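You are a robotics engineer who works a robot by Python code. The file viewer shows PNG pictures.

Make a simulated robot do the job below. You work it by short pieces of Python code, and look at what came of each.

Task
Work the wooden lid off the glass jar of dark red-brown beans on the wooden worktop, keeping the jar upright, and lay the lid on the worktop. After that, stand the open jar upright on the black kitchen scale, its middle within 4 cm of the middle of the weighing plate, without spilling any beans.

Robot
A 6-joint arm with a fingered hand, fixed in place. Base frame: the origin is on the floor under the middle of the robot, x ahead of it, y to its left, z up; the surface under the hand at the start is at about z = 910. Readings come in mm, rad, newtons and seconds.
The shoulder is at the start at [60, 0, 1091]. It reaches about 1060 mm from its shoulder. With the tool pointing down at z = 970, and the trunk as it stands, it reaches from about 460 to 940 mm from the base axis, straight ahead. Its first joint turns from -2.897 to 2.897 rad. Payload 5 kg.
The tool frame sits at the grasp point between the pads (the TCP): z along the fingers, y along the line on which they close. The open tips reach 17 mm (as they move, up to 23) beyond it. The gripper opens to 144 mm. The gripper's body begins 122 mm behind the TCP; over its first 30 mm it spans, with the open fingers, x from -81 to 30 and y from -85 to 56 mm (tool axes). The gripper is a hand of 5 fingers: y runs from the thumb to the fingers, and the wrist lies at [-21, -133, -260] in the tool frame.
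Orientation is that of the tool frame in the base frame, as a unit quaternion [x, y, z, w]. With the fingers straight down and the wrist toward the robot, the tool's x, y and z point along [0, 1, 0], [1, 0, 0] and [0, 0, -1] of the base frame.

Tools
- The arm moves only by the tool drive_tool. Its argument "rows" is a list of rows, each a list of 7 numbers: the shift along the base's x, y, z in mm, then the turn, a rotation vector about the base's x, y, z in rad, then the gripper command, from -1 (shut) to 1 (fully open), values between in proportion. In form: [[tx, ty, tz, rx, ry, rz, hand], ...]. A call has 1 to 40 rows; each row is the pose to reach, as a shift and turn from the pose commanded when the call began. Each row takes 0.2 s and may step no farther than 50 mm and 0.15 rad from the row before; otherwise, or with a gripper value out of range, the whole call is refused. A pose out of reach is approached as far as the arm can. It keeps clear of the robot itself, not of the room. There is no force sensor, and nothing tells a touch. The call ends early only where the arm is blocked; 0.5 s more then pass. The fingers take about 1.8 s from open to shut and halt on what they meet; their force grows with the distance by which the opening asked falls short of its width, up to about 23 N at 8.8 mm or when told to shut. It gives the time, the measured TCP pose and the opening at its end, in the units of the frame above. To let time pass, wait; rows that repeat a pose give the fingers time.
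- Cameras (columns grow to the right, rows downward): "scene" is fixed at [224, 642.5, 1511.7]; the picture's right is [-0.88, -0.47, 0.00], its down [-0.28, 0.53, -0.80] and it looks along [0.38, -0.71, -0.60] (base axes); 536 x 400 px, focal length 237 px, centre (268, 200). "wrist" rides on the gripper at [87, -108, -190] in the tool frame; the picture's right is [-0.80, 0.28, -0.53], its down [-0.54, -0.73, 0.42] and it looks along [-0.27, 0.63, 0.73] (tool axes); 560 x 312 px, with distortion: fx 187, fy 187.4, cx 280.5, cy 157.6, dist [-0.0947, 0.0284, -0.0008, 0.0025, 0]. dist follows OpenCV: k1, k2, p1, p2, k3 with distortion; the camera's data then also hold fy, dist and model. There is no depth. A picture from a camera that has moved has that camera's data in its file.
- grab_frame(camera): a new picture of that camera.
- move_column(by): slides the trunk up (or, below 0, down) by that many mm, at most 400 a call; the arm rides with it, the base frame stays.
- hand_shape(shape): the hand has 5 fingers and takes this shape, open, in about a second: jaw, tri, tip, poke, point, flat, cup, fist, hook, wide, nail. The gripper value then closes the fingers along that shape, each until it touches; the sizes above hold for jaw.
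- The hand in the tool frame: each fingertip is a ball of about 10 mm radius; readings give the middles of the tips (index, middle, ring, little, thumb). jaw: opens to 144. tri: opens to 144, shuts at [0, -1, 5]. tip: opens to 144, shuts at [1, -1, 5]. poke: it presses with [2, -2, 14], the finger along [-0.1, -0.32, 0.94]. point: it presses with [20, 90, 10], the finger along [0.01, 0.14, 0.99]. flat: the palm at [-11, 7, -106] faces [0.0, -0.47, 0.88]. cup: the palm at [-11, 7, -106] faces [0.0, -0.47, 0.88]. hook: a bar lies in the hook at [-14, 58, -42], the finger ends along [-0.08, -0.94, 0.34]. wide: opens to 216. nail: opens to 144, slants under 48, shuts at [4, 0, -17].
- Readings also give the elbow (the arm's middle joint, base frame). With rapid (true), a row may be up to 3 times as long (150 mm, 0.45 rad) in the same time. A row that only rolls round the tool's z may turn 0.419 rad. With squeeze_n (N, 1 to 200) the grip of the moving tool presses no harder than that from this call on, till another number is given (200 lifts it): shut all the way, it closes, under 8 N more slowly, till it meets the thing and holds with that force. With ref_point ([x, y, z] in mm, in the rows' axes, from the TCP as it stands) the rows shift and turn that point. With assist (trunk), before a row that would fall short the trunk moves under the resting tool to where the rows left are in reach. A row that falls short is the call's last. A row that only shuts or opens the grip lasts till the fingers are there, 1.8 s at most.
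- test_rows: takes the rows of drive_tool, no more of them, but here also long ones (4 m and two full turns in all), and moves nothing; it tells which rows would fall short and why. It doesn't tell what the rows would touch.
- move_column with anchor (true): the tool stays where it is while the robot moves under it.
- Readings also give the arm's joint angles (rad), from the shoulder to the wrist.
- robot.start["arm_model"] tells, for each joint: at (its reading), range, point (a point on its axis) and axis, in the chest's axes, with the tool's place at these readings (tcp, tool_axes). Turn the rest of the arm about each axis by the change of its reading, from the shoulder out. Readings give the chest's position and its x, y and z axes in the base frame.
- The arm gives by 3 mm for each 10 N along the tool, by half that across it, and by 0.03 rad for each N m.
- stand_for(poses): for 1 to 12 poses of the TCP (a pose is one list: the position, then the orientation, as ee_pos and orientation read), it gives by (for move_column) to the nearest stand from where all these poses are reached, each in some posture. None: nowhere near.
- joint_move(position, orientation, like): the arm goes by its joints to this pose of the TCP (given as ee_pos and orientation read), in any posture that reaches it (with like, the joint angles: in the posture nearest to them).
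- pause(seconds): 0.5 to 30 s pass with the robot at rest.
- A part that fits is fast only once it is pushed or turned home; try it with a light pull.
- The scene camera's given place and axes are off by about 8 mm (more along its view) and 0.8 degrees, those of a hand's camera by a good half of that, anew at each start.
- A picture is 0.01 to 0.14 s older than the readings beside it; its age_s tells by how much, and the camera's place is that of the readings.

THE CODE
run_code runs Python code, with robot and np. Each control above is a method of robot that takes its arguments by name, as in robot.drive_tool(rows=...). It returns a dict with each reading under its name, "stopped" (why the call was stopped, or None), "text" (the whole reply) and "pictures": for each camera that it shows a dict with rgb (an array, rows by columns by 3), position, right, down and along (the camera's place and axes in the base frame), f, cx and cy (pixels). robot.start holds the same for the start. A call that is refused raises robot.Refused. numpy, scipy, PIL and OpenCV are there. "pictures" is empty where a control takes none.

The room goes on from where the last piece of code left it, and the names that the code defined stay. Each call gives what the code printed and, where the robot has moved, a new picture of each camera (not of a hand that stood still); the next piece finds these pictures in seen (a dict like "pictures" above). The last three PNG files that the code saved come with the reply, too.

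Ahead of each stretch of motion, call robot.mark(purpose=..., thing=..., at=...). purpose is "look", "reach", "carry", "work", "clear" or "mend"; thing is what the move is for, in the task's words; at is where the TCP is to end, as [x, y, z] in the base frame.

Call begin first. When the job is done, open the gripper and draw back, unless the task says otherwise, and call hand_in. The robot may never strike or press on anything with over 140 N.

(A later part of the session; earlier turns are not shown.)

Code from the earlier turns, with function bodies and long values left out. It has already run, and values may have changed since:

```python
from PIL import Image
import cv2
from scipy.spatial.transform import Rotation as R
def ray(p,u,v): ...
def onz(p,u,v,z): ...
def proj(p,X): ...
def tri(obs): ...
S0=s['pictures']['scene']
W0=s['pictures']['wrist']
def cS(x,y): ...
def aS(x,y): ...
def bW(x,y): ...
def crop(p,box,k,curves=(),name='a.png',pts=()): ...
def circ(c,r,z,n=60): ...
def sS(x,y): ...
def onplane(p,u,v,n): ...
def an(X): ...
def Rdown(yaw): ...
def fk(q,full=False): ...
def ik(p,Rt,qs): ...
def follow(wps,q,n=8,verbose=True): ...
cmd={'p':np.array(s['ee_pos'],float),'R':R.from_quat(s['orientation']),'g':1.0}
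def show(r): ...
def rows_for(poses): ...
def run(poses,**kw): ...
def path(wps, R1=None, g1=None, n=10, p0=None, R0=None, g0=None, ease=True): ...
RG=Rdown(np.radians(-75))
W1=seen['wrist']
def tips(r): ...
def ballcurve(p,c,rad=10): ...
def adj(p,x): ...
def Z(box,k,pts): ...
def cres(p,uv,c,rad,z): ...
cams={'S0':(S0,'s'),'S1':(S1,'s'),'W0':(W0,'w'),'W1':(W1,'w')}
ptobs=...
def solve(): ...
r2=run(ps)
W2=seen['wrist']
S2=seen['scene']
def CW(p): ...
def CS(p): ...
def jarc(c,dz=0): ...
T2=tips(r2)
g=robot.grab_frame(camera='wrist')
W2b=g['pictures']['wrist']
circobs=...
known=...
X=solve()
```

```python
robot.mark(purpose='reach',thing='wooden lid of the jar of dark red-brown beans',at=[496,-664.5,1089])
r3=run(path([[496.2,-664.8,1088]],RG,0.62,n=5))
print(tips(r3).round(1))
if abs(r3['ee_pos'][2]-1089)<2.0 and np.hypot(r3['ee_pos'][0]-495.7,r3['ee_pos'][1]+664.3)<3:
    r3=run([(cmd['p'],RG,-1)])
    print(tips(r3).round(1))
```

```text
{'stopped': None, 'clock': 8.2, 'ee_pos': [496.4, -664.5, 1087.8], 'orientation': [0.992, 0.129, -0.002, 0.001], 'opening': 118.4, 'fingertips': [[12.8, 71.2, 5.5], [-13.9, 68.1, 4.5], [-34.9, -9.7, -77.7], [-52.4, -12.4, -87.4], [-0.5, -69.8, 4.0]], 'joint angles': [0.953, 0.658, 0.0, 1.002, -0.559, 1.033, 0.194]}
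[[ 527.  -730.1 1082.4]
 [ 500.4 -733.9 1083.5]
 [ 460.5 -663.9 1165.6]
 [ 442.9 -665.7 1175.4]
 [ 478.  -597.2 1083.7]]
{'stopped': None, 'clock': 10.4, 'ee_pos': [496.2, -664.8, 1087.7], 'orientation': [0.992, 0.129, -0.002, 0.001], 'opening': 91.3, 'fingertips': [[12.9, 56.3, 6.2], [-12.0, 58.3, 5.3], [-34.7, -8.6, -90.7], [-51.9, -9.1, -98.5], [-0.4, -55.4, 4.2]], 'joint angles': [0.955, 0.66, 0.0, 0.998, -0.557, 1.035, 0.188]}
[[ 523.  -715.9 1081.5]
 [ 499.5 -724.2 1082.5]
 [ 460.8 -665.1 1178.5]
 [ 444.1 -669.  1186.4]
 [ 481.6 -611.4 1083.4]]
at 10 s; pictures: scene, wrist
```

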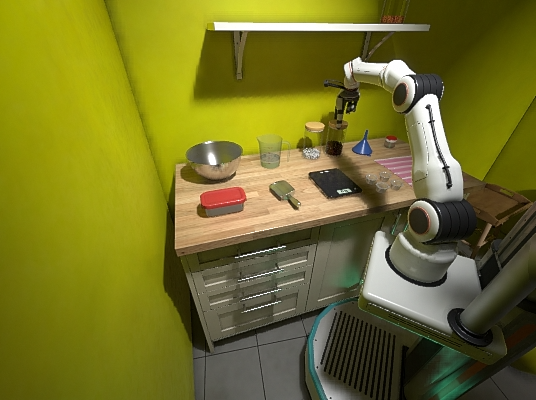

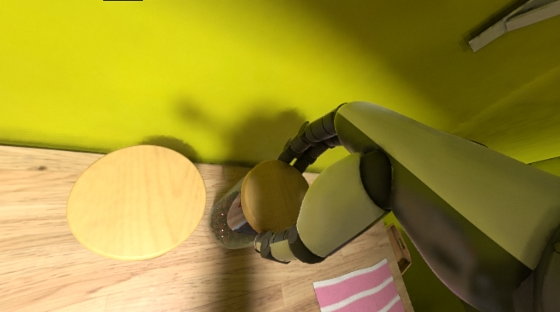

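```python
W3=seen['wrist'];S3=seen['scene'];T3=tips(r3)
def gam(p,gm=0.7):
    q=dict(p);q['rgb']=(255*(p['rgb']/255.)**gm).astype(np.uint8);return q
crop(gam(CW(W3)),(195,125,335,275),8,jarc(X[12:14])+[ballcurve(CW(W3),t) for t in T3[[0,1,4]]],'a.png')
crop(gam(CW(W3)),(195,125,335,275),8,[],'b.png')
crop(CS(S3),(300,90,380,165),14,[ballcurve(CS(S3),t) for t in T3[[4]]],'c.png')
```

```text
at 10 s; pictures: a.png, b.png, c.png
```

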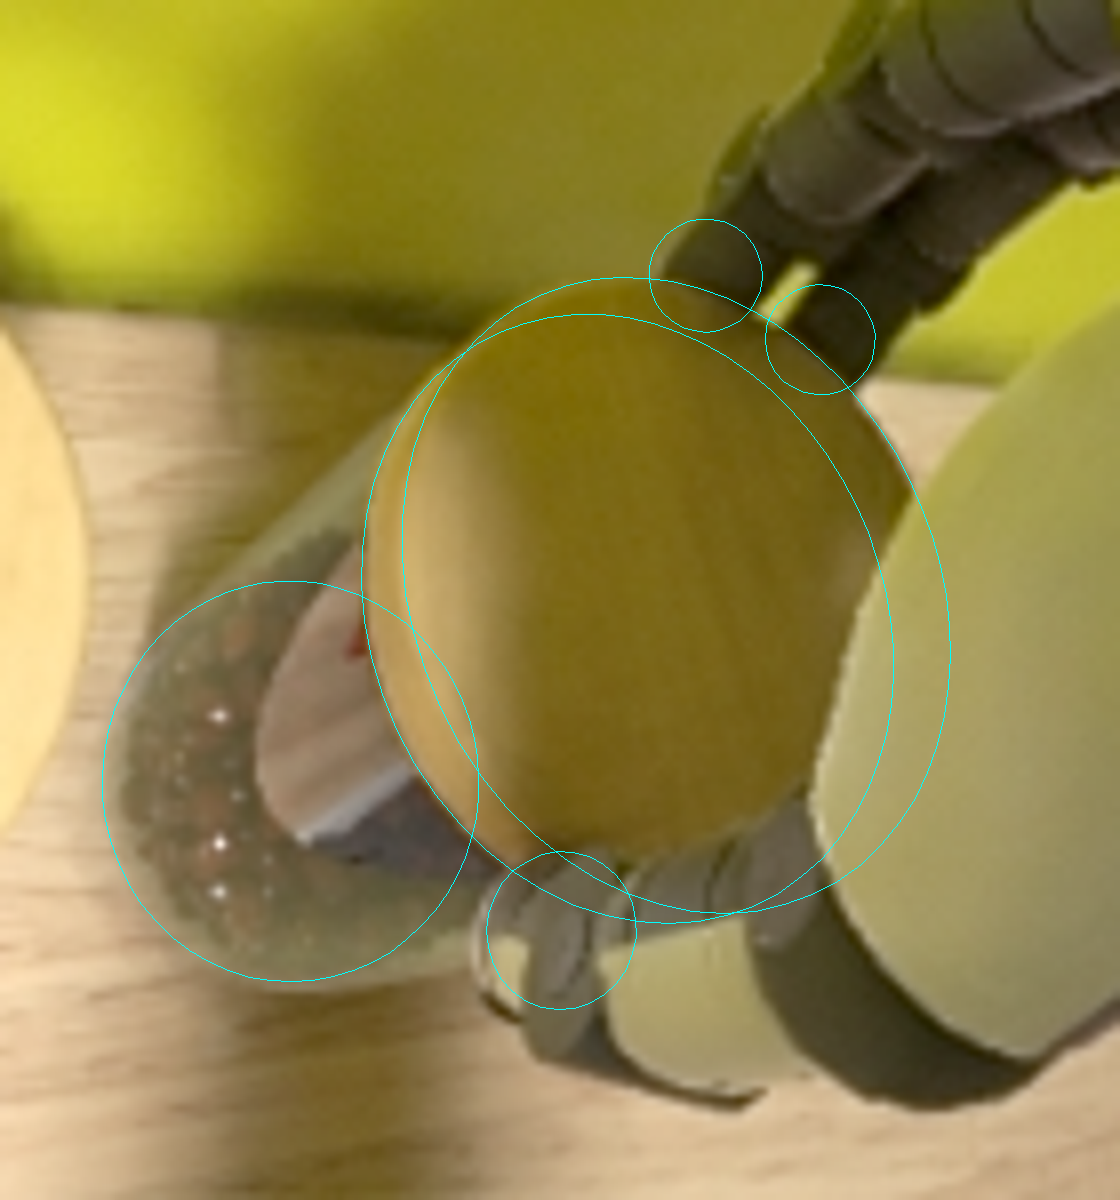

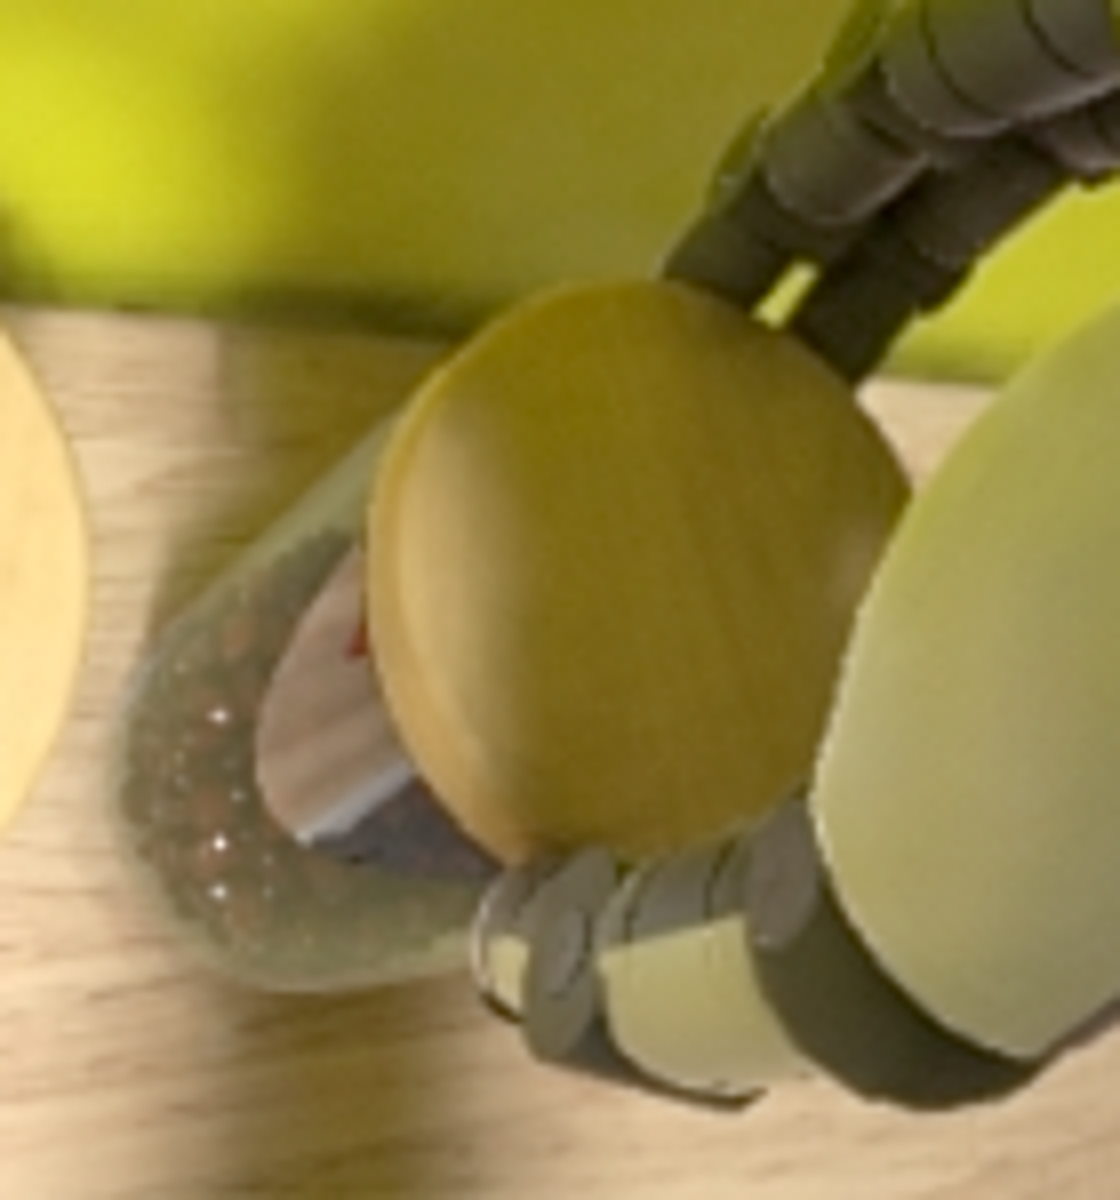

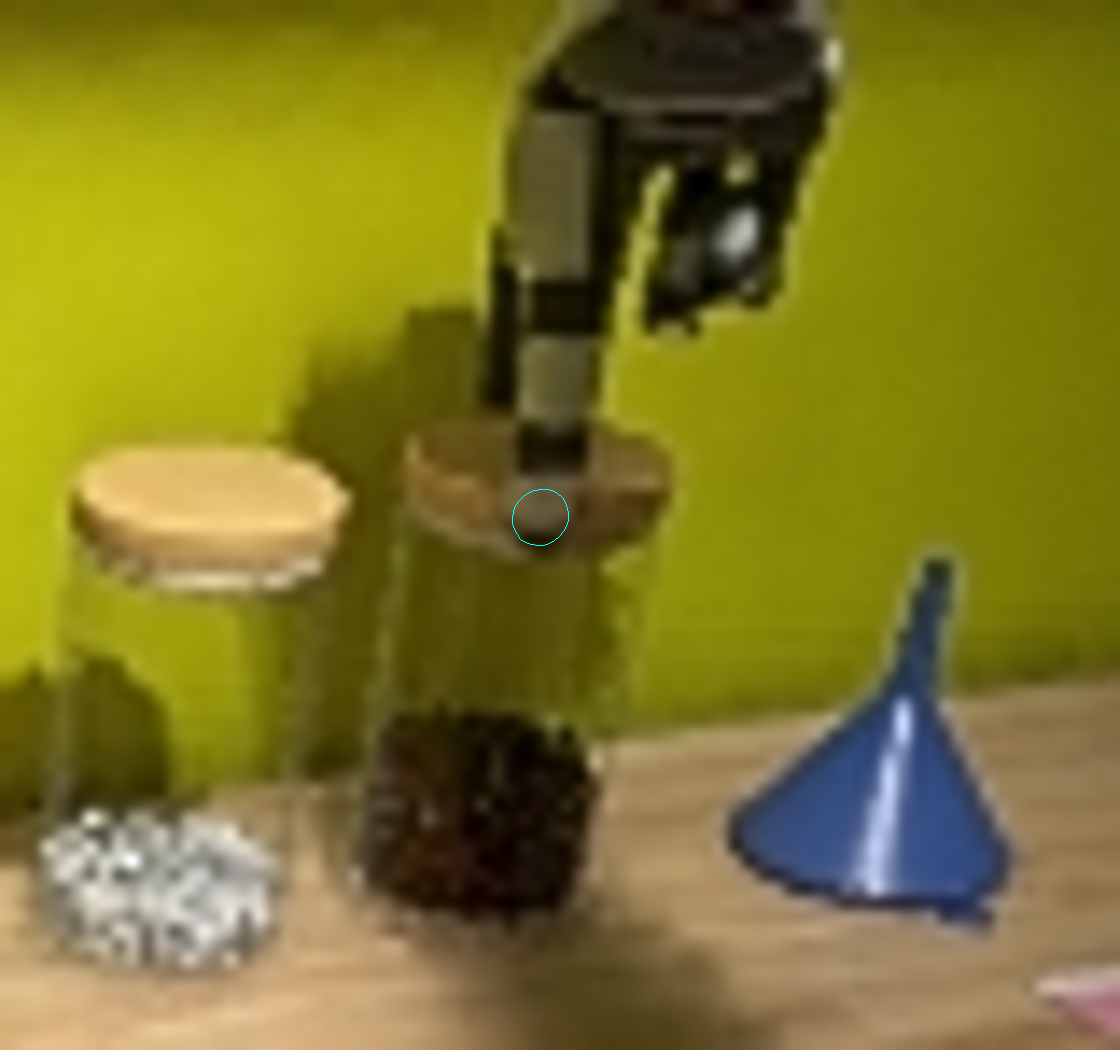

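```python
PG=cmd['p'].copy()
xt,yt,zt=RG.as_matrix().T
def rock(th,lift=0,tw=0,side=1):
    # turn about the rim point on the finger side (side=1) or thumb side (-1); the other side rises
    piv=PG+side*49*yt+np.array([0,0,-12.])
    Rr=R.from_rotvec(side*th*xt)
    return (piv+Rr.apply(PG-piv)+[0,0,lift],R.from_rotvec([0,0,tw])*Rr*RG,-1)
print(rock(0.06)[0]-PG)
assert rock(0.06)[0][2]>PG[2]
robot.mark(purpose='work',thing='wooden lid',at=[496,-665,1092])
r4=run([rock(t,lift=t*15) for t in (0.012,0.028,0.044,0.06,0.07)])
W4=seen['wrist']
```

```text
[ 0.20905892 -0.78021849  2.9166428 ]
{'stopped': None, 'clock': 11.8, 'ee_pos': [497.3, -665.0, 1093.8], 'orientation': [0.991, 0.128, -0.006, -0.032], 'opening': 91.4, 'fingertips': [[12.9, 56.3, 6.2], [-12.0, 58.3, 5.3], [-36.0, -5.7, -93.3], [-51.3, -8.2, -100.3], [-0.4, -55.4, 4.2]], 'joint angles': [0.963, 0.737, 0.0, 0.84, -0.553, 1.203, 0.08]}
at 12 s; pictures: scene, wrist
```

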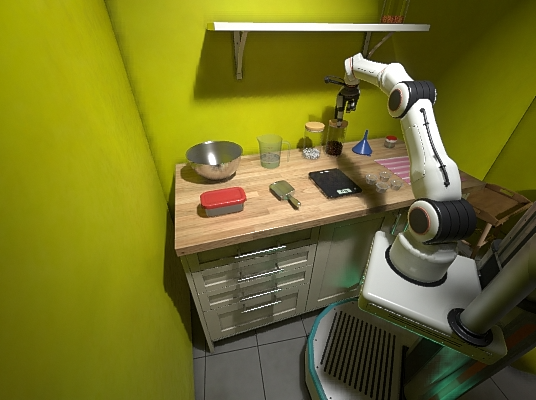

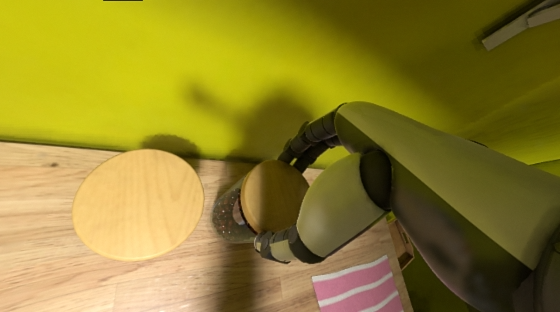

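```python
W4=seen['wrist'];S4=seen['scene'];T4=tips(r4)
crop(gam(CW(W4)),(195,125,335,275),8,jarc(X[12:14])[1:],'a.png')
crop(gam(CW(W4)),(195,125,335,275),8,[],'b.png')
a=np.hstack([S3['rgb'][100:165,315:365],S4['rgb'][100:165,315:365]])
Image.fromarray(a).resize((1600,1040),Image.BICUBIC).save('c.png')
```

```text
at 12 s; pictures: a.png, b.png, c.png
```

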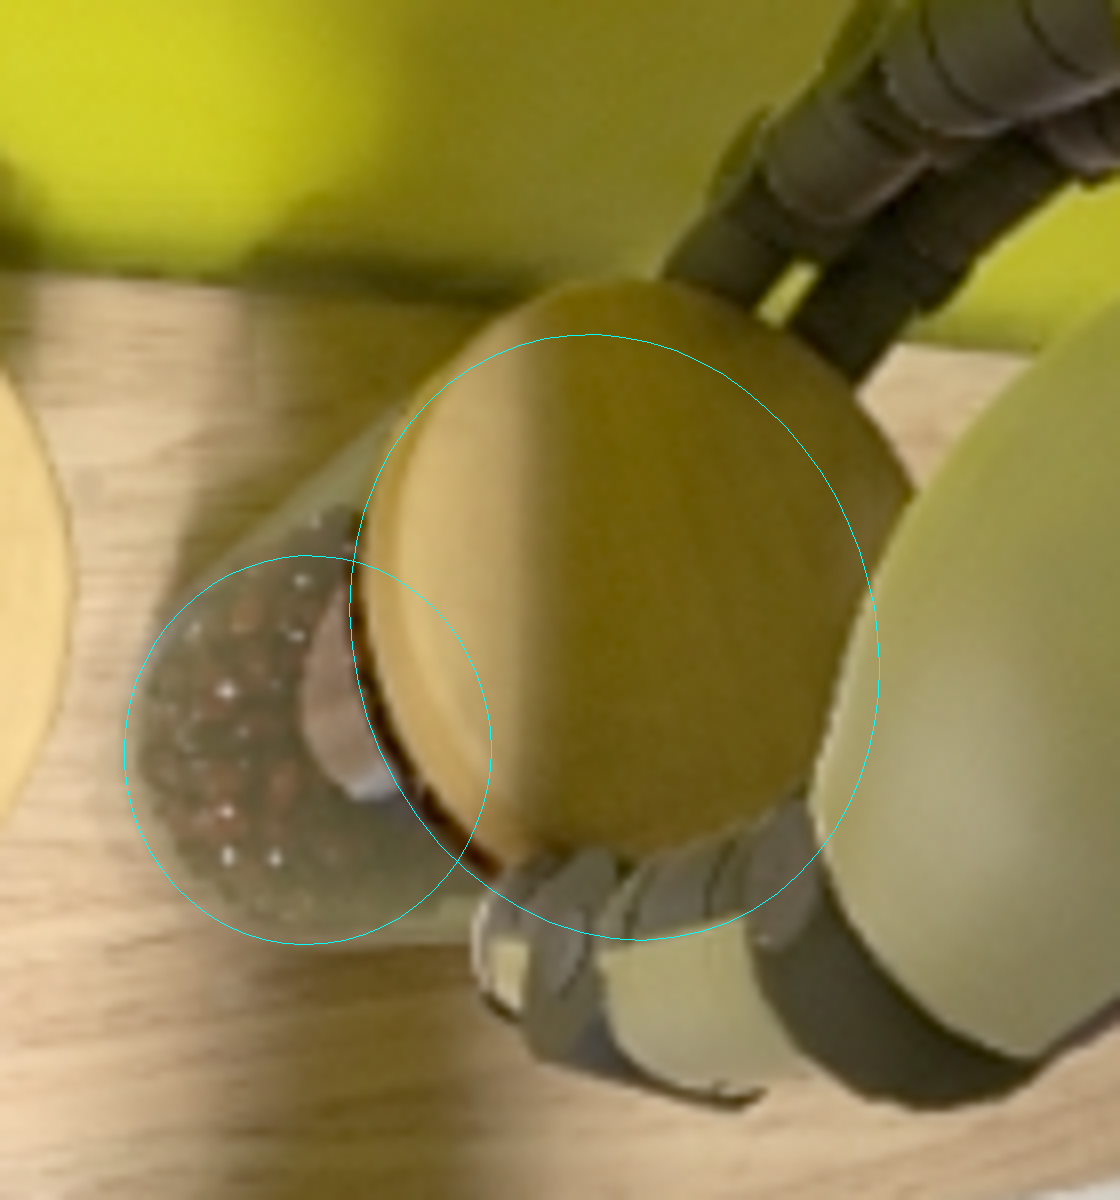

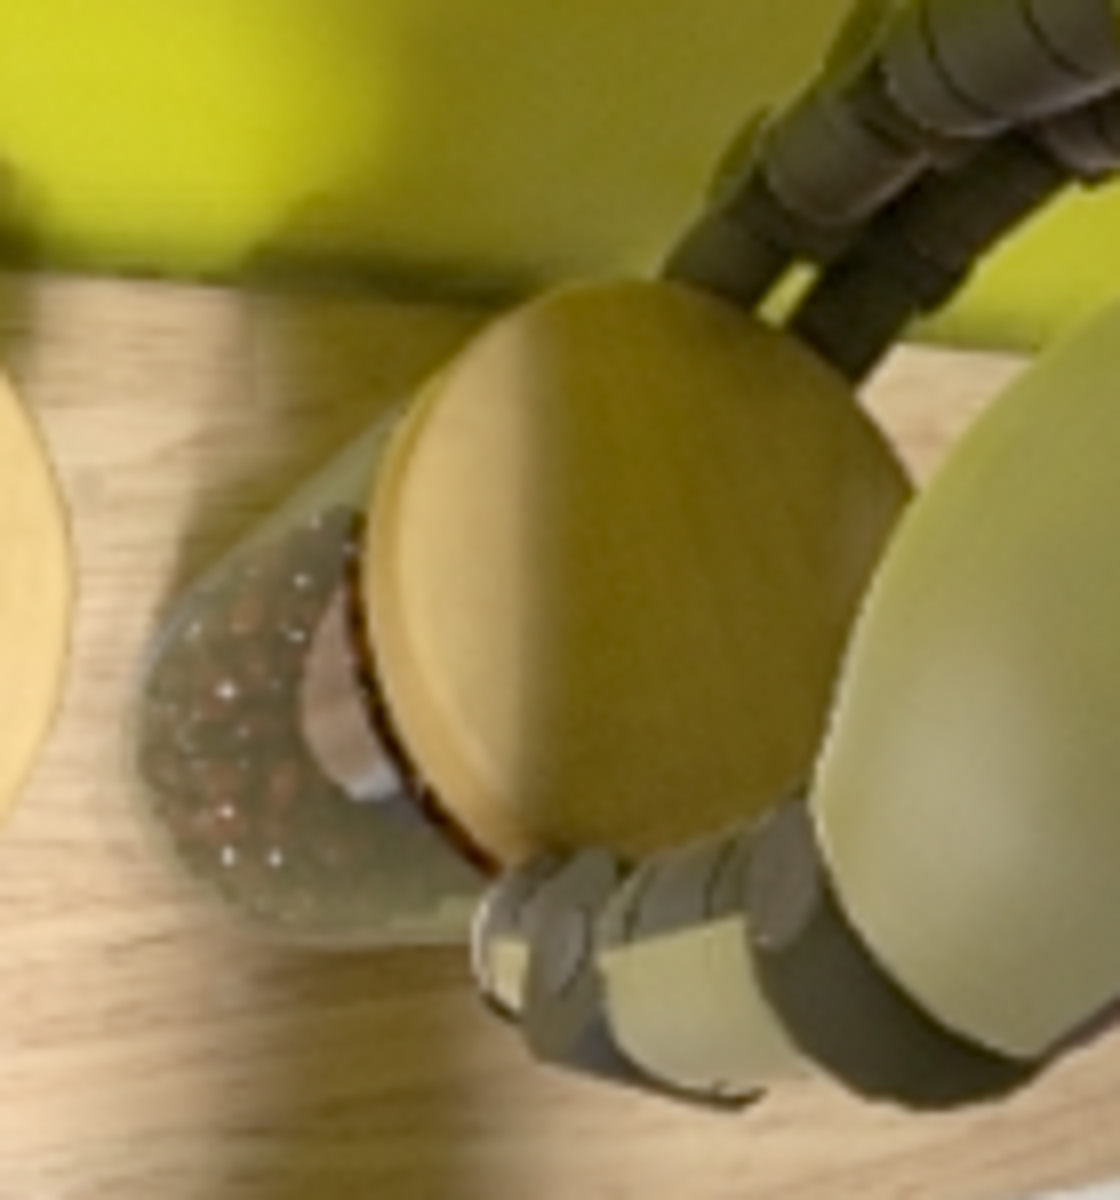

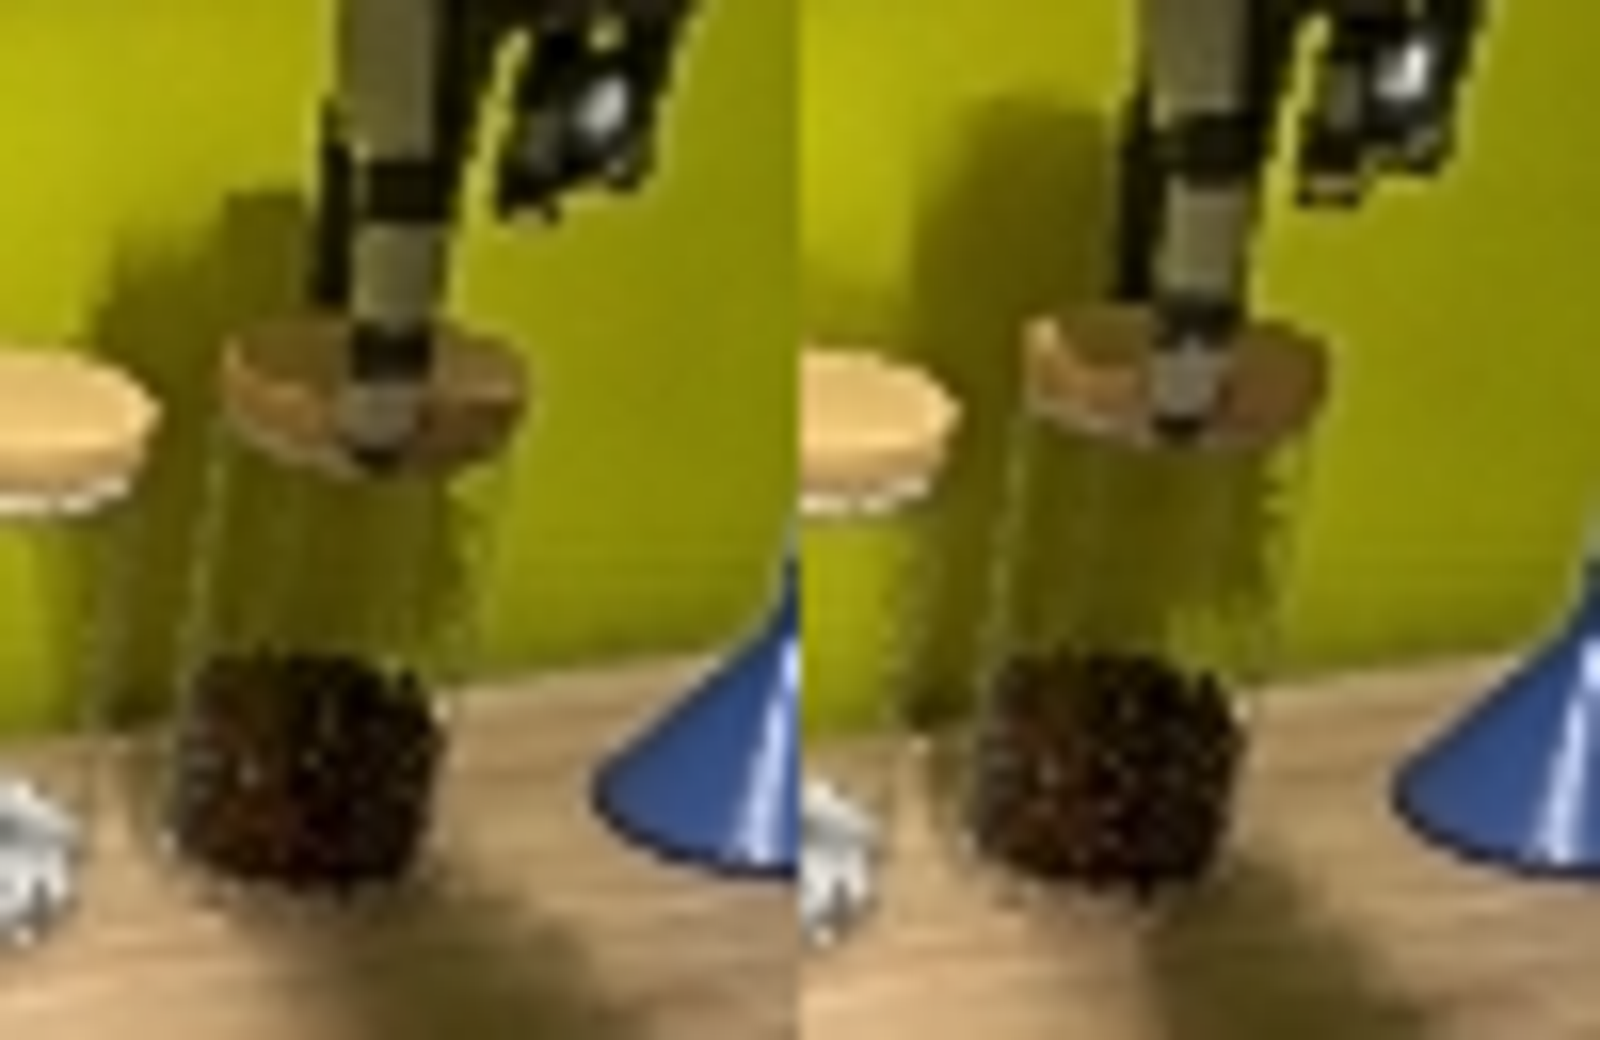

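```python
robot.mark(purpose='work',thing='wooden lid',at=[496,-665,1116])
def lv(z,th): return (PG+[0,0,z],R.from_rotvec(th*xt)*RG,-1)
r5=run([lv(6,0.05),lv(8,0.025),lv(10,0.0),lv(12.5,-0.01),lv(16,0),lv(21,0),lv(26,0),lv(29,0)])
```

```text
{'stopped': None, 'clock': 14.3, 'ee_pos': [495.7, -663.9, 1118.5], 'orientation': [0.992, 0.129, -0.002, 0.001], 'opening': 91.3, 'fingertips': [[12.1, 56.9, 5.8], [-12.0, 58.3, 5.3], [-36.0, -5.7, -93.3], [-51.3, -8.2, -100.3], [-0.4, -55.4, 4.2]], 'joint angles': [0.955, 0.663, 0.0, 0.92, -0.567, 1.124, 0.136]}
at 14 s; pictures: scene, wrist
```

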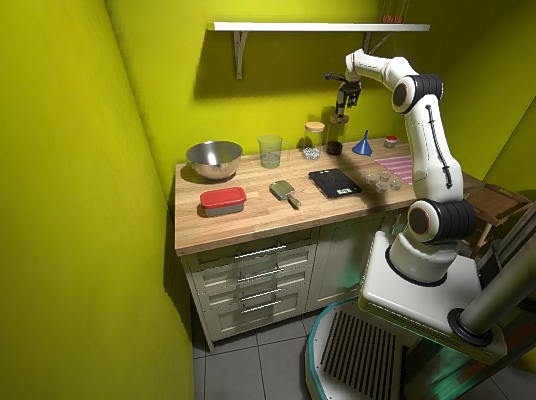

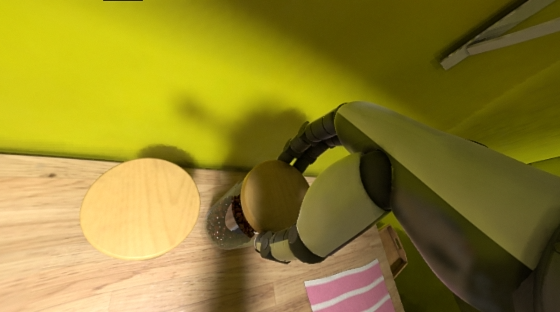

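```python
W5=seen['wrist'];S5=seen['scene'];T5=tips(r5)
crop(gam(CW(W5)),(195,125,335,275),8,jarc(X[12:14])[1:],'a.png')
a=np.hstack([S3['rgb'][100:165,315:365],S5['rgb'][100:165,315:365]])
Image.fromarray(a).resize((1600,1040),Image.BICUBIC).save('b.png')
Jc=np.array([X[12],X[13],0]);A=np.array([0.711,0.703,0]);N=np.array([-0.703,0.711,0])
LP=Jc-45*A+190*N;print(LP)
crop(CS(S0),(290,110,420,210),10,[circ(LP,49,911),circ(LP,85,911)],'c.png')
```

```text
[ 330.13100494 -560.88180756    0.        ]
at 14 s; pictures: a.png, b.png, c.png
```

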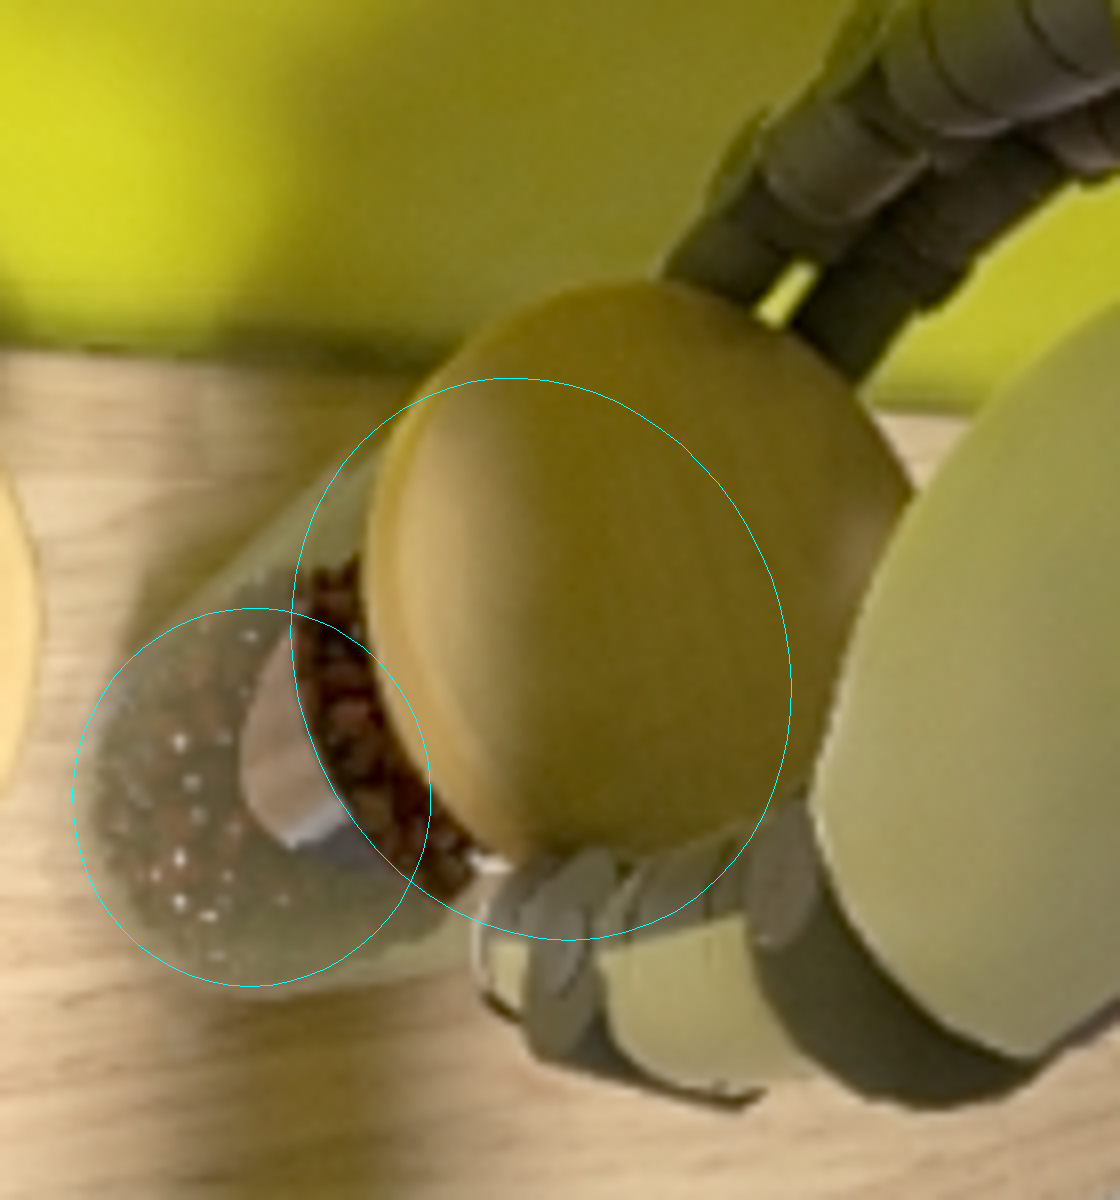

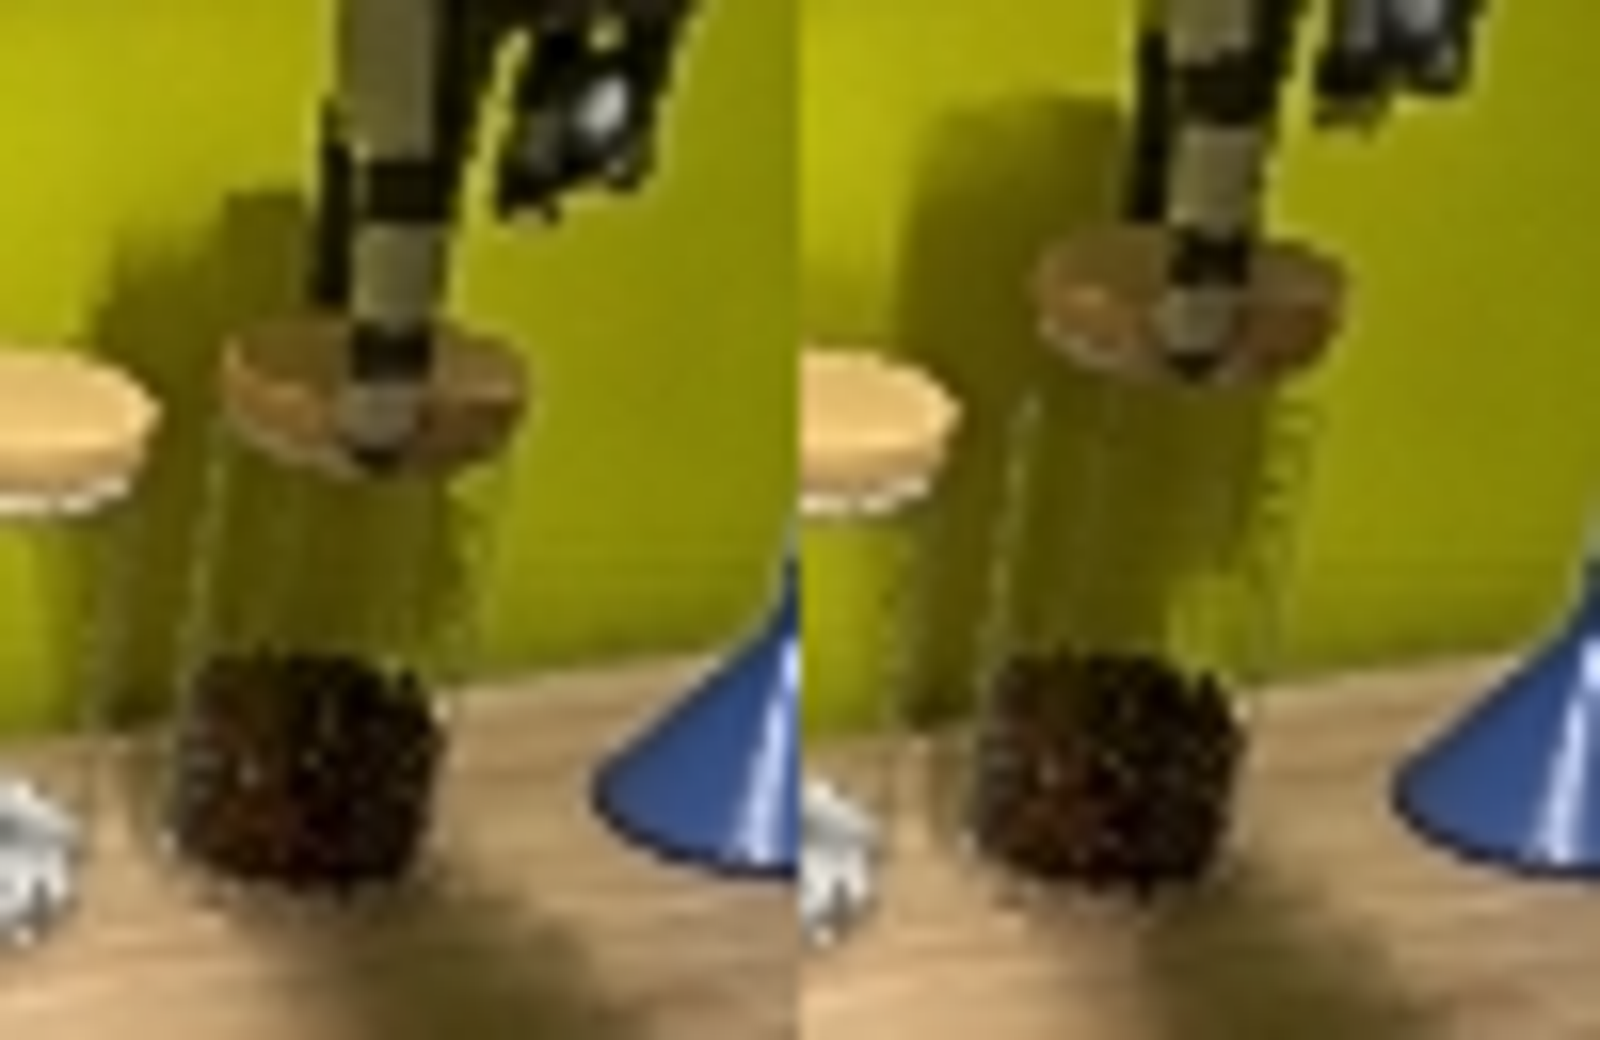

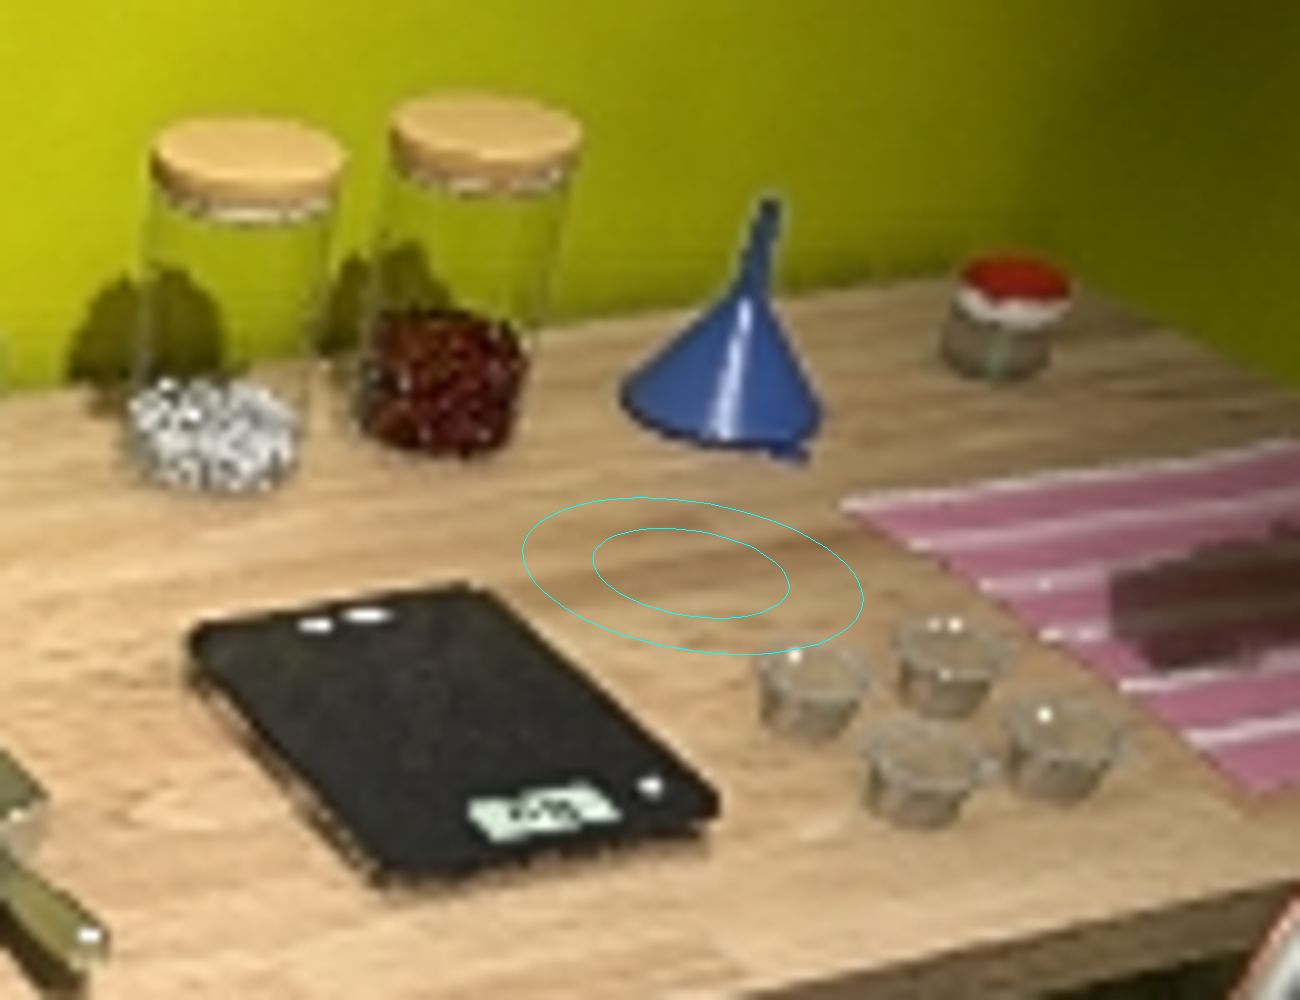

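```python
ps=path([[400,-604,1128],[322,-556,1135],[330,-561,1050],[330,-561,946]],RG,-1,n=12)
for p,_,_ in ps:
    fing=p+75*yt
    print(p.round(), 'lid gap',round(np.hypot(*(p-Jc)[:2])-97), 'finger gap',round(np.hypot(*(fing-Jc)[:2])-48-25))
print(robot.test_rows(rows=rows_for(ps))['text'])
robot.mark(purpose='carry',thing='wooden lid',at=[330,-561,932])
r6=run(ps)
```

```text
[ 486. -658. 1118.] lid gap -85 finger gap -6
[ 469. -648. 1120.] lid gap -66 finger gap -17
[ 446. -633. 1122.] lid gap -39 finger gap -22
[ 419. -616. 1122.] lid gap -7 finger gap -11
[ 388. -597. 1118.] lid gap 30 finger gap 15
[ 359. -579. 1103.] lid gap 64 finger gap 45
[ 339. -567. 1072.] lid gap 87 finger gap 66
[ 332. -562. 1037.] lid gap 96 finger gap 74
[ 330. -561. 1005.] lid gap 98 finger gap 76
[ 330. -561.  978.] lid gap 98 finger gap 77
[ 330. -561.  958.] lid gap 98 finger gap 77
[ 330. -561.  946.] lid gap 98 finger gap 77
every row is in reach
fingertips at the last pose, as now bent (base frame): [[356.0, -612.0, 941.0], [334.0, -619.0, 942.0], [294.0, -564.0, 1040.0], [278.0, -566.0, 1047.0], [316.0, -507.0, 943.0]]
{'stopped': None, 'clock': 17.8, 'ee_pos': [328.6, -559.6, 946.3], 'orientation': [0.992, 0.13, 0.0, -0.002], 'opening': 90.5, 'fingertips': [[12.5, 56.1, 4.6], [-12.0, 58.3, 5.3], [-36.0, -5.7, -93.3], [-51.3, -8.2, -100.3], [-0.4, -55.4, 4.2]], 'joint angles': [1.114, 0.274, 0.0, 1.934, -0.476, 0.372, 0.429]}
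at 18 s; pictures: scene, wrist
```

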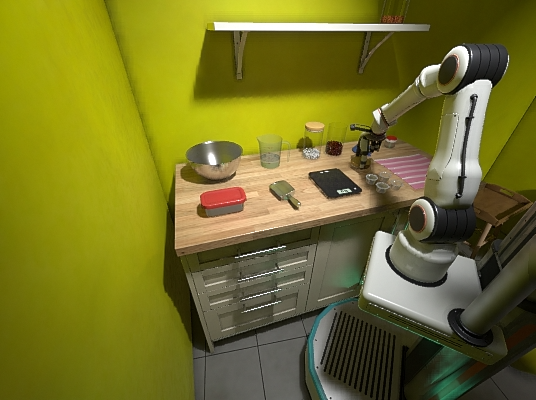

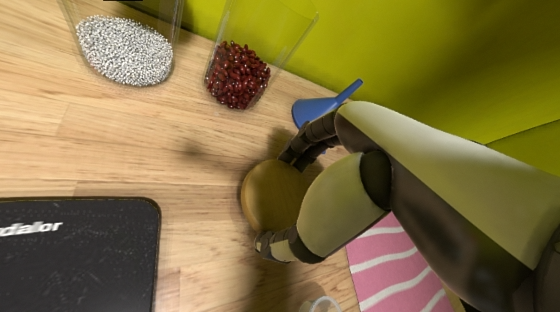

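```python
W6=seen['wrist'];S6=seen['scene']
def ortho(p,c,a_rng,n_rng,z,step=1.0):
    aa,nn=np.meshgrid(np.arange(*a_rng,step),np.arange(*n_rng,step))
    Xw=c+aa.reshape(-1,1)*A+nn.reshape(-1,1)*N;Xw[:,2]=z
    uv=proj(p,Xw).reshape(*aa.shape,2).astype(np.float32)
    return cv2.remap(p['rgb'],uv[...,0],uv[...,1],cv2.INTER_CUBIC)[:,::-1]
def hp(im):
    g=np.log(im.astype(np.float32).mean(2)+10);return cv2.GaussianBlur(g,(0,0),1.5)-cv2.GaussianBlur(g,(0,0),7)
for nm,(pa,pb),ar,nr,zs in (('top',(W1,W6),(50,180),(70,165),np.arange(902,920,1.)),('top2',(W2b,W6),(50,180),(70,150),np.arange(902,920,1.)),('scale',(W1,W6),(110,200),(195,240),np.arange(916,936,1.))):
    sc_=[np.corrcoef(hp(ortho(CW(pa),Jc,ar,nr,z)).ravel(),hp(ortho(CW(pb),Jc,ar,nr,z)).ravel())[0,1] for z in zs]
    print(nm,zs[np.argmax(sc_)],np.round(sc_,2))
im=np.hstack([ortho(c,Jc,(20,310),(120,470),927,0.6) for c in (CW(W0),CW(W6),CS(S6))])
Image.fromarray(im).save('a.png')
crop(CW(W6),(170,0,350,130),8,jarc(X[12:14])[1:],'b.png')
crop(CS(S6),(315,110,400,185),14,[],'c.png')
```

```text
top 911.0 [0.13 0.21 0.29 0.39 0.49 0.59 0.68 0.76 0.81 0.83 0.82 0.78 0.72 0.64
 0.56 0.46 0.37 0.29]
top2 911.0 [-0.06 -0.05 -0.04 -0.04 -0.03 -0.02 -0.02 -0.01 -0.01 -0.01 -0.02 -0.02
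 -0.04 -0.06 -0.08 -0.1  -0.12 -0.14]
scale 930.0 [0.1  0.12 0.14 0.17 0.19 0.21 0.23 0.25 0.26 0.28 0.29 0.3  0.3  0.31
 0.31 0.31 0.3  0.3  0.29 0.28]
at 18 s; pictures: a.png, b.png, c.png
```

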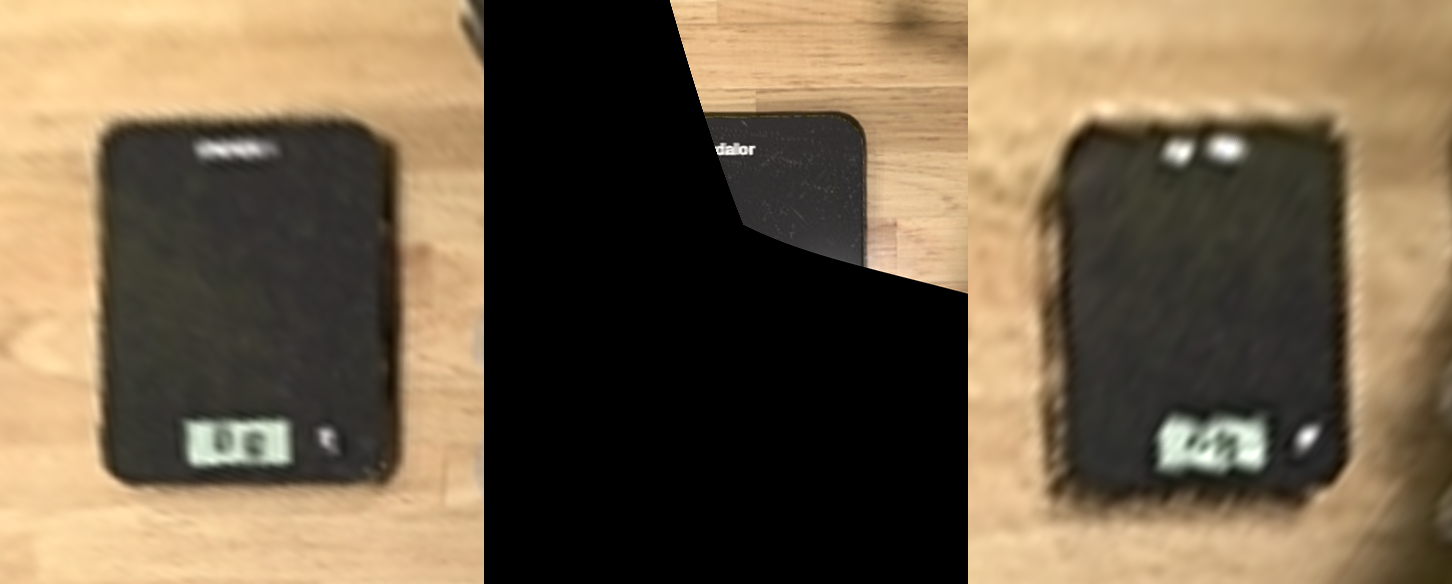

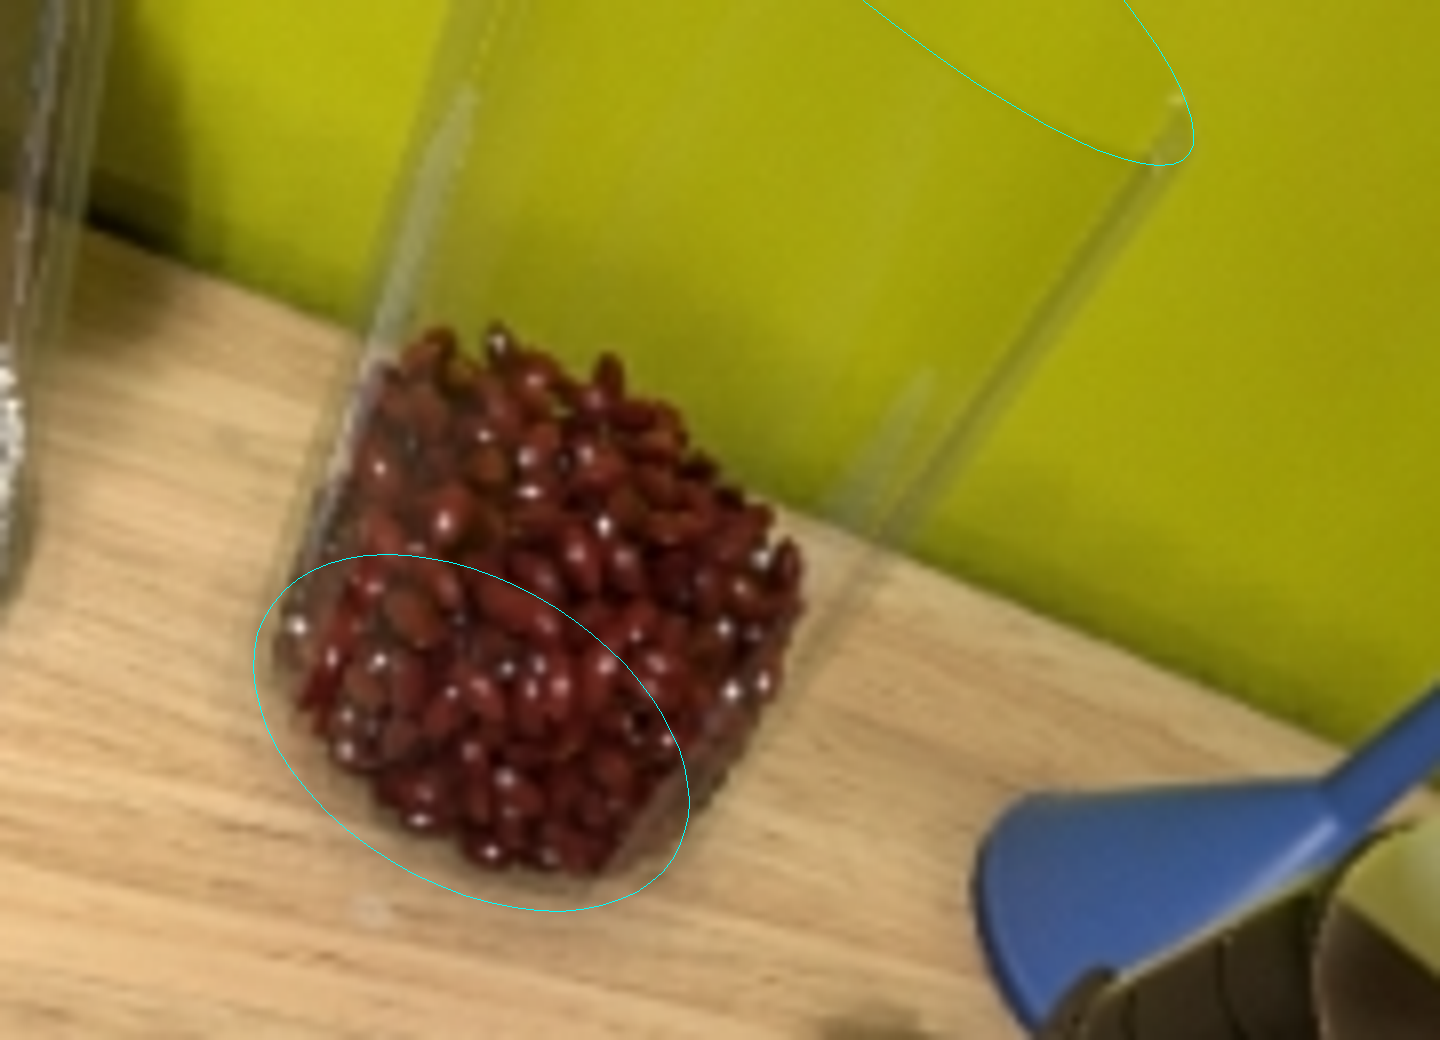

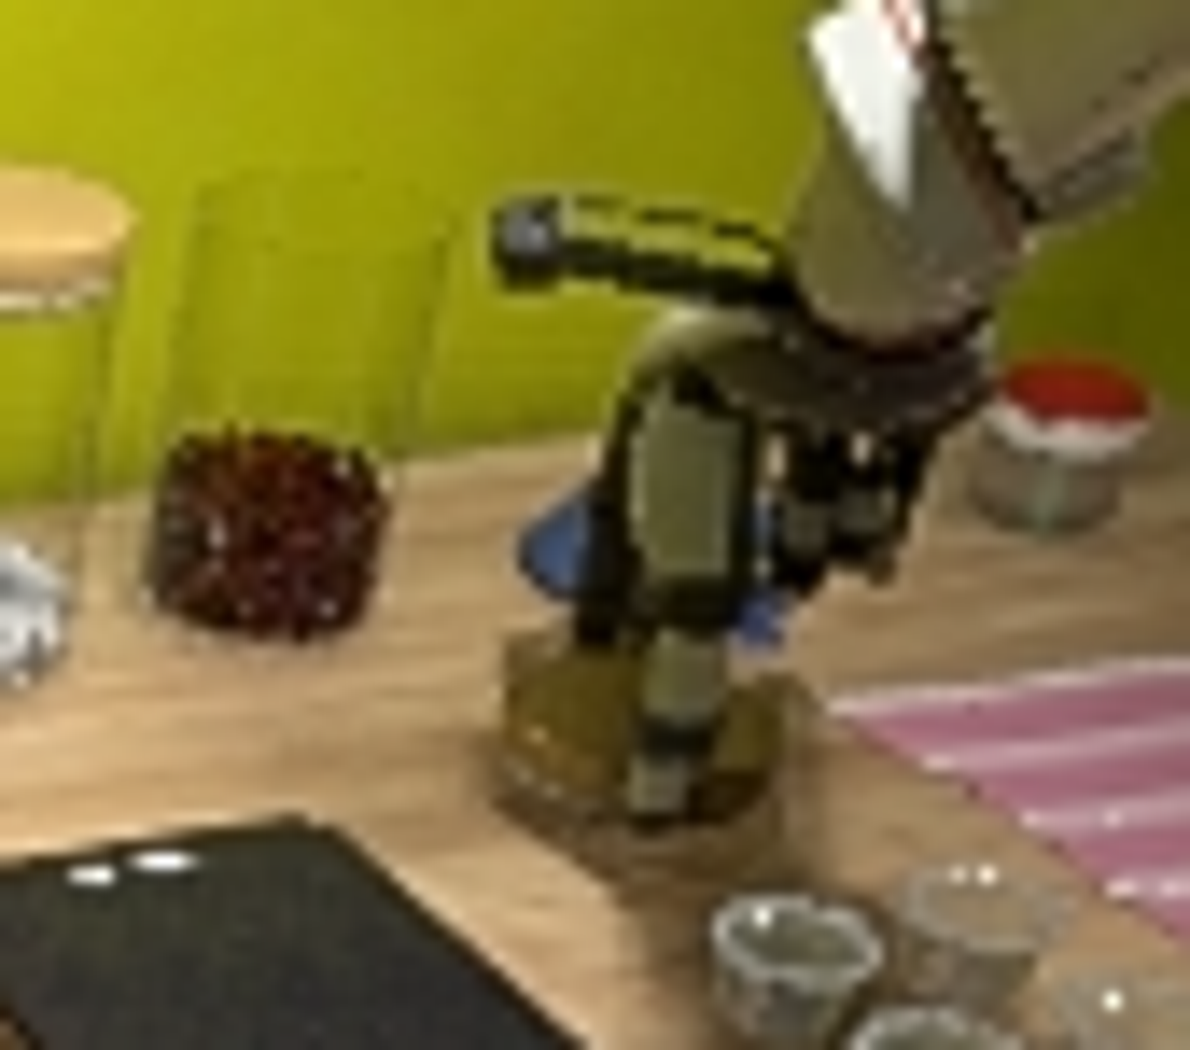

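```python
robot.mark(purpose='carry',thing='wooden lid',at=[330,-561,931])
r7=run([(np.array([330,-561,z]),RG,-1) for z in (941,937,934,932,930.5)])
```

```text
{'stopped': None, 'clock': 19.1, 'ee_pos': [330.0, -561.1, 933.6], 'orientation': [0.992, 0.13, 0.0, -0.001], 'opening': 91.0, 'fingertips': [[12.4, 56.8, 5.9], [-12.0, 58.3, 5.3], [-36.0, -5.7, -93.3], [-51.3, -8.2, -100.3], [-0.4, -55.4, 4.2]], 'joint angles': [1.114, 0.298, 0.0, 1.941, -0.51, 0.337, 0.483]}
at 19 s; pictures: scene, wrist
```

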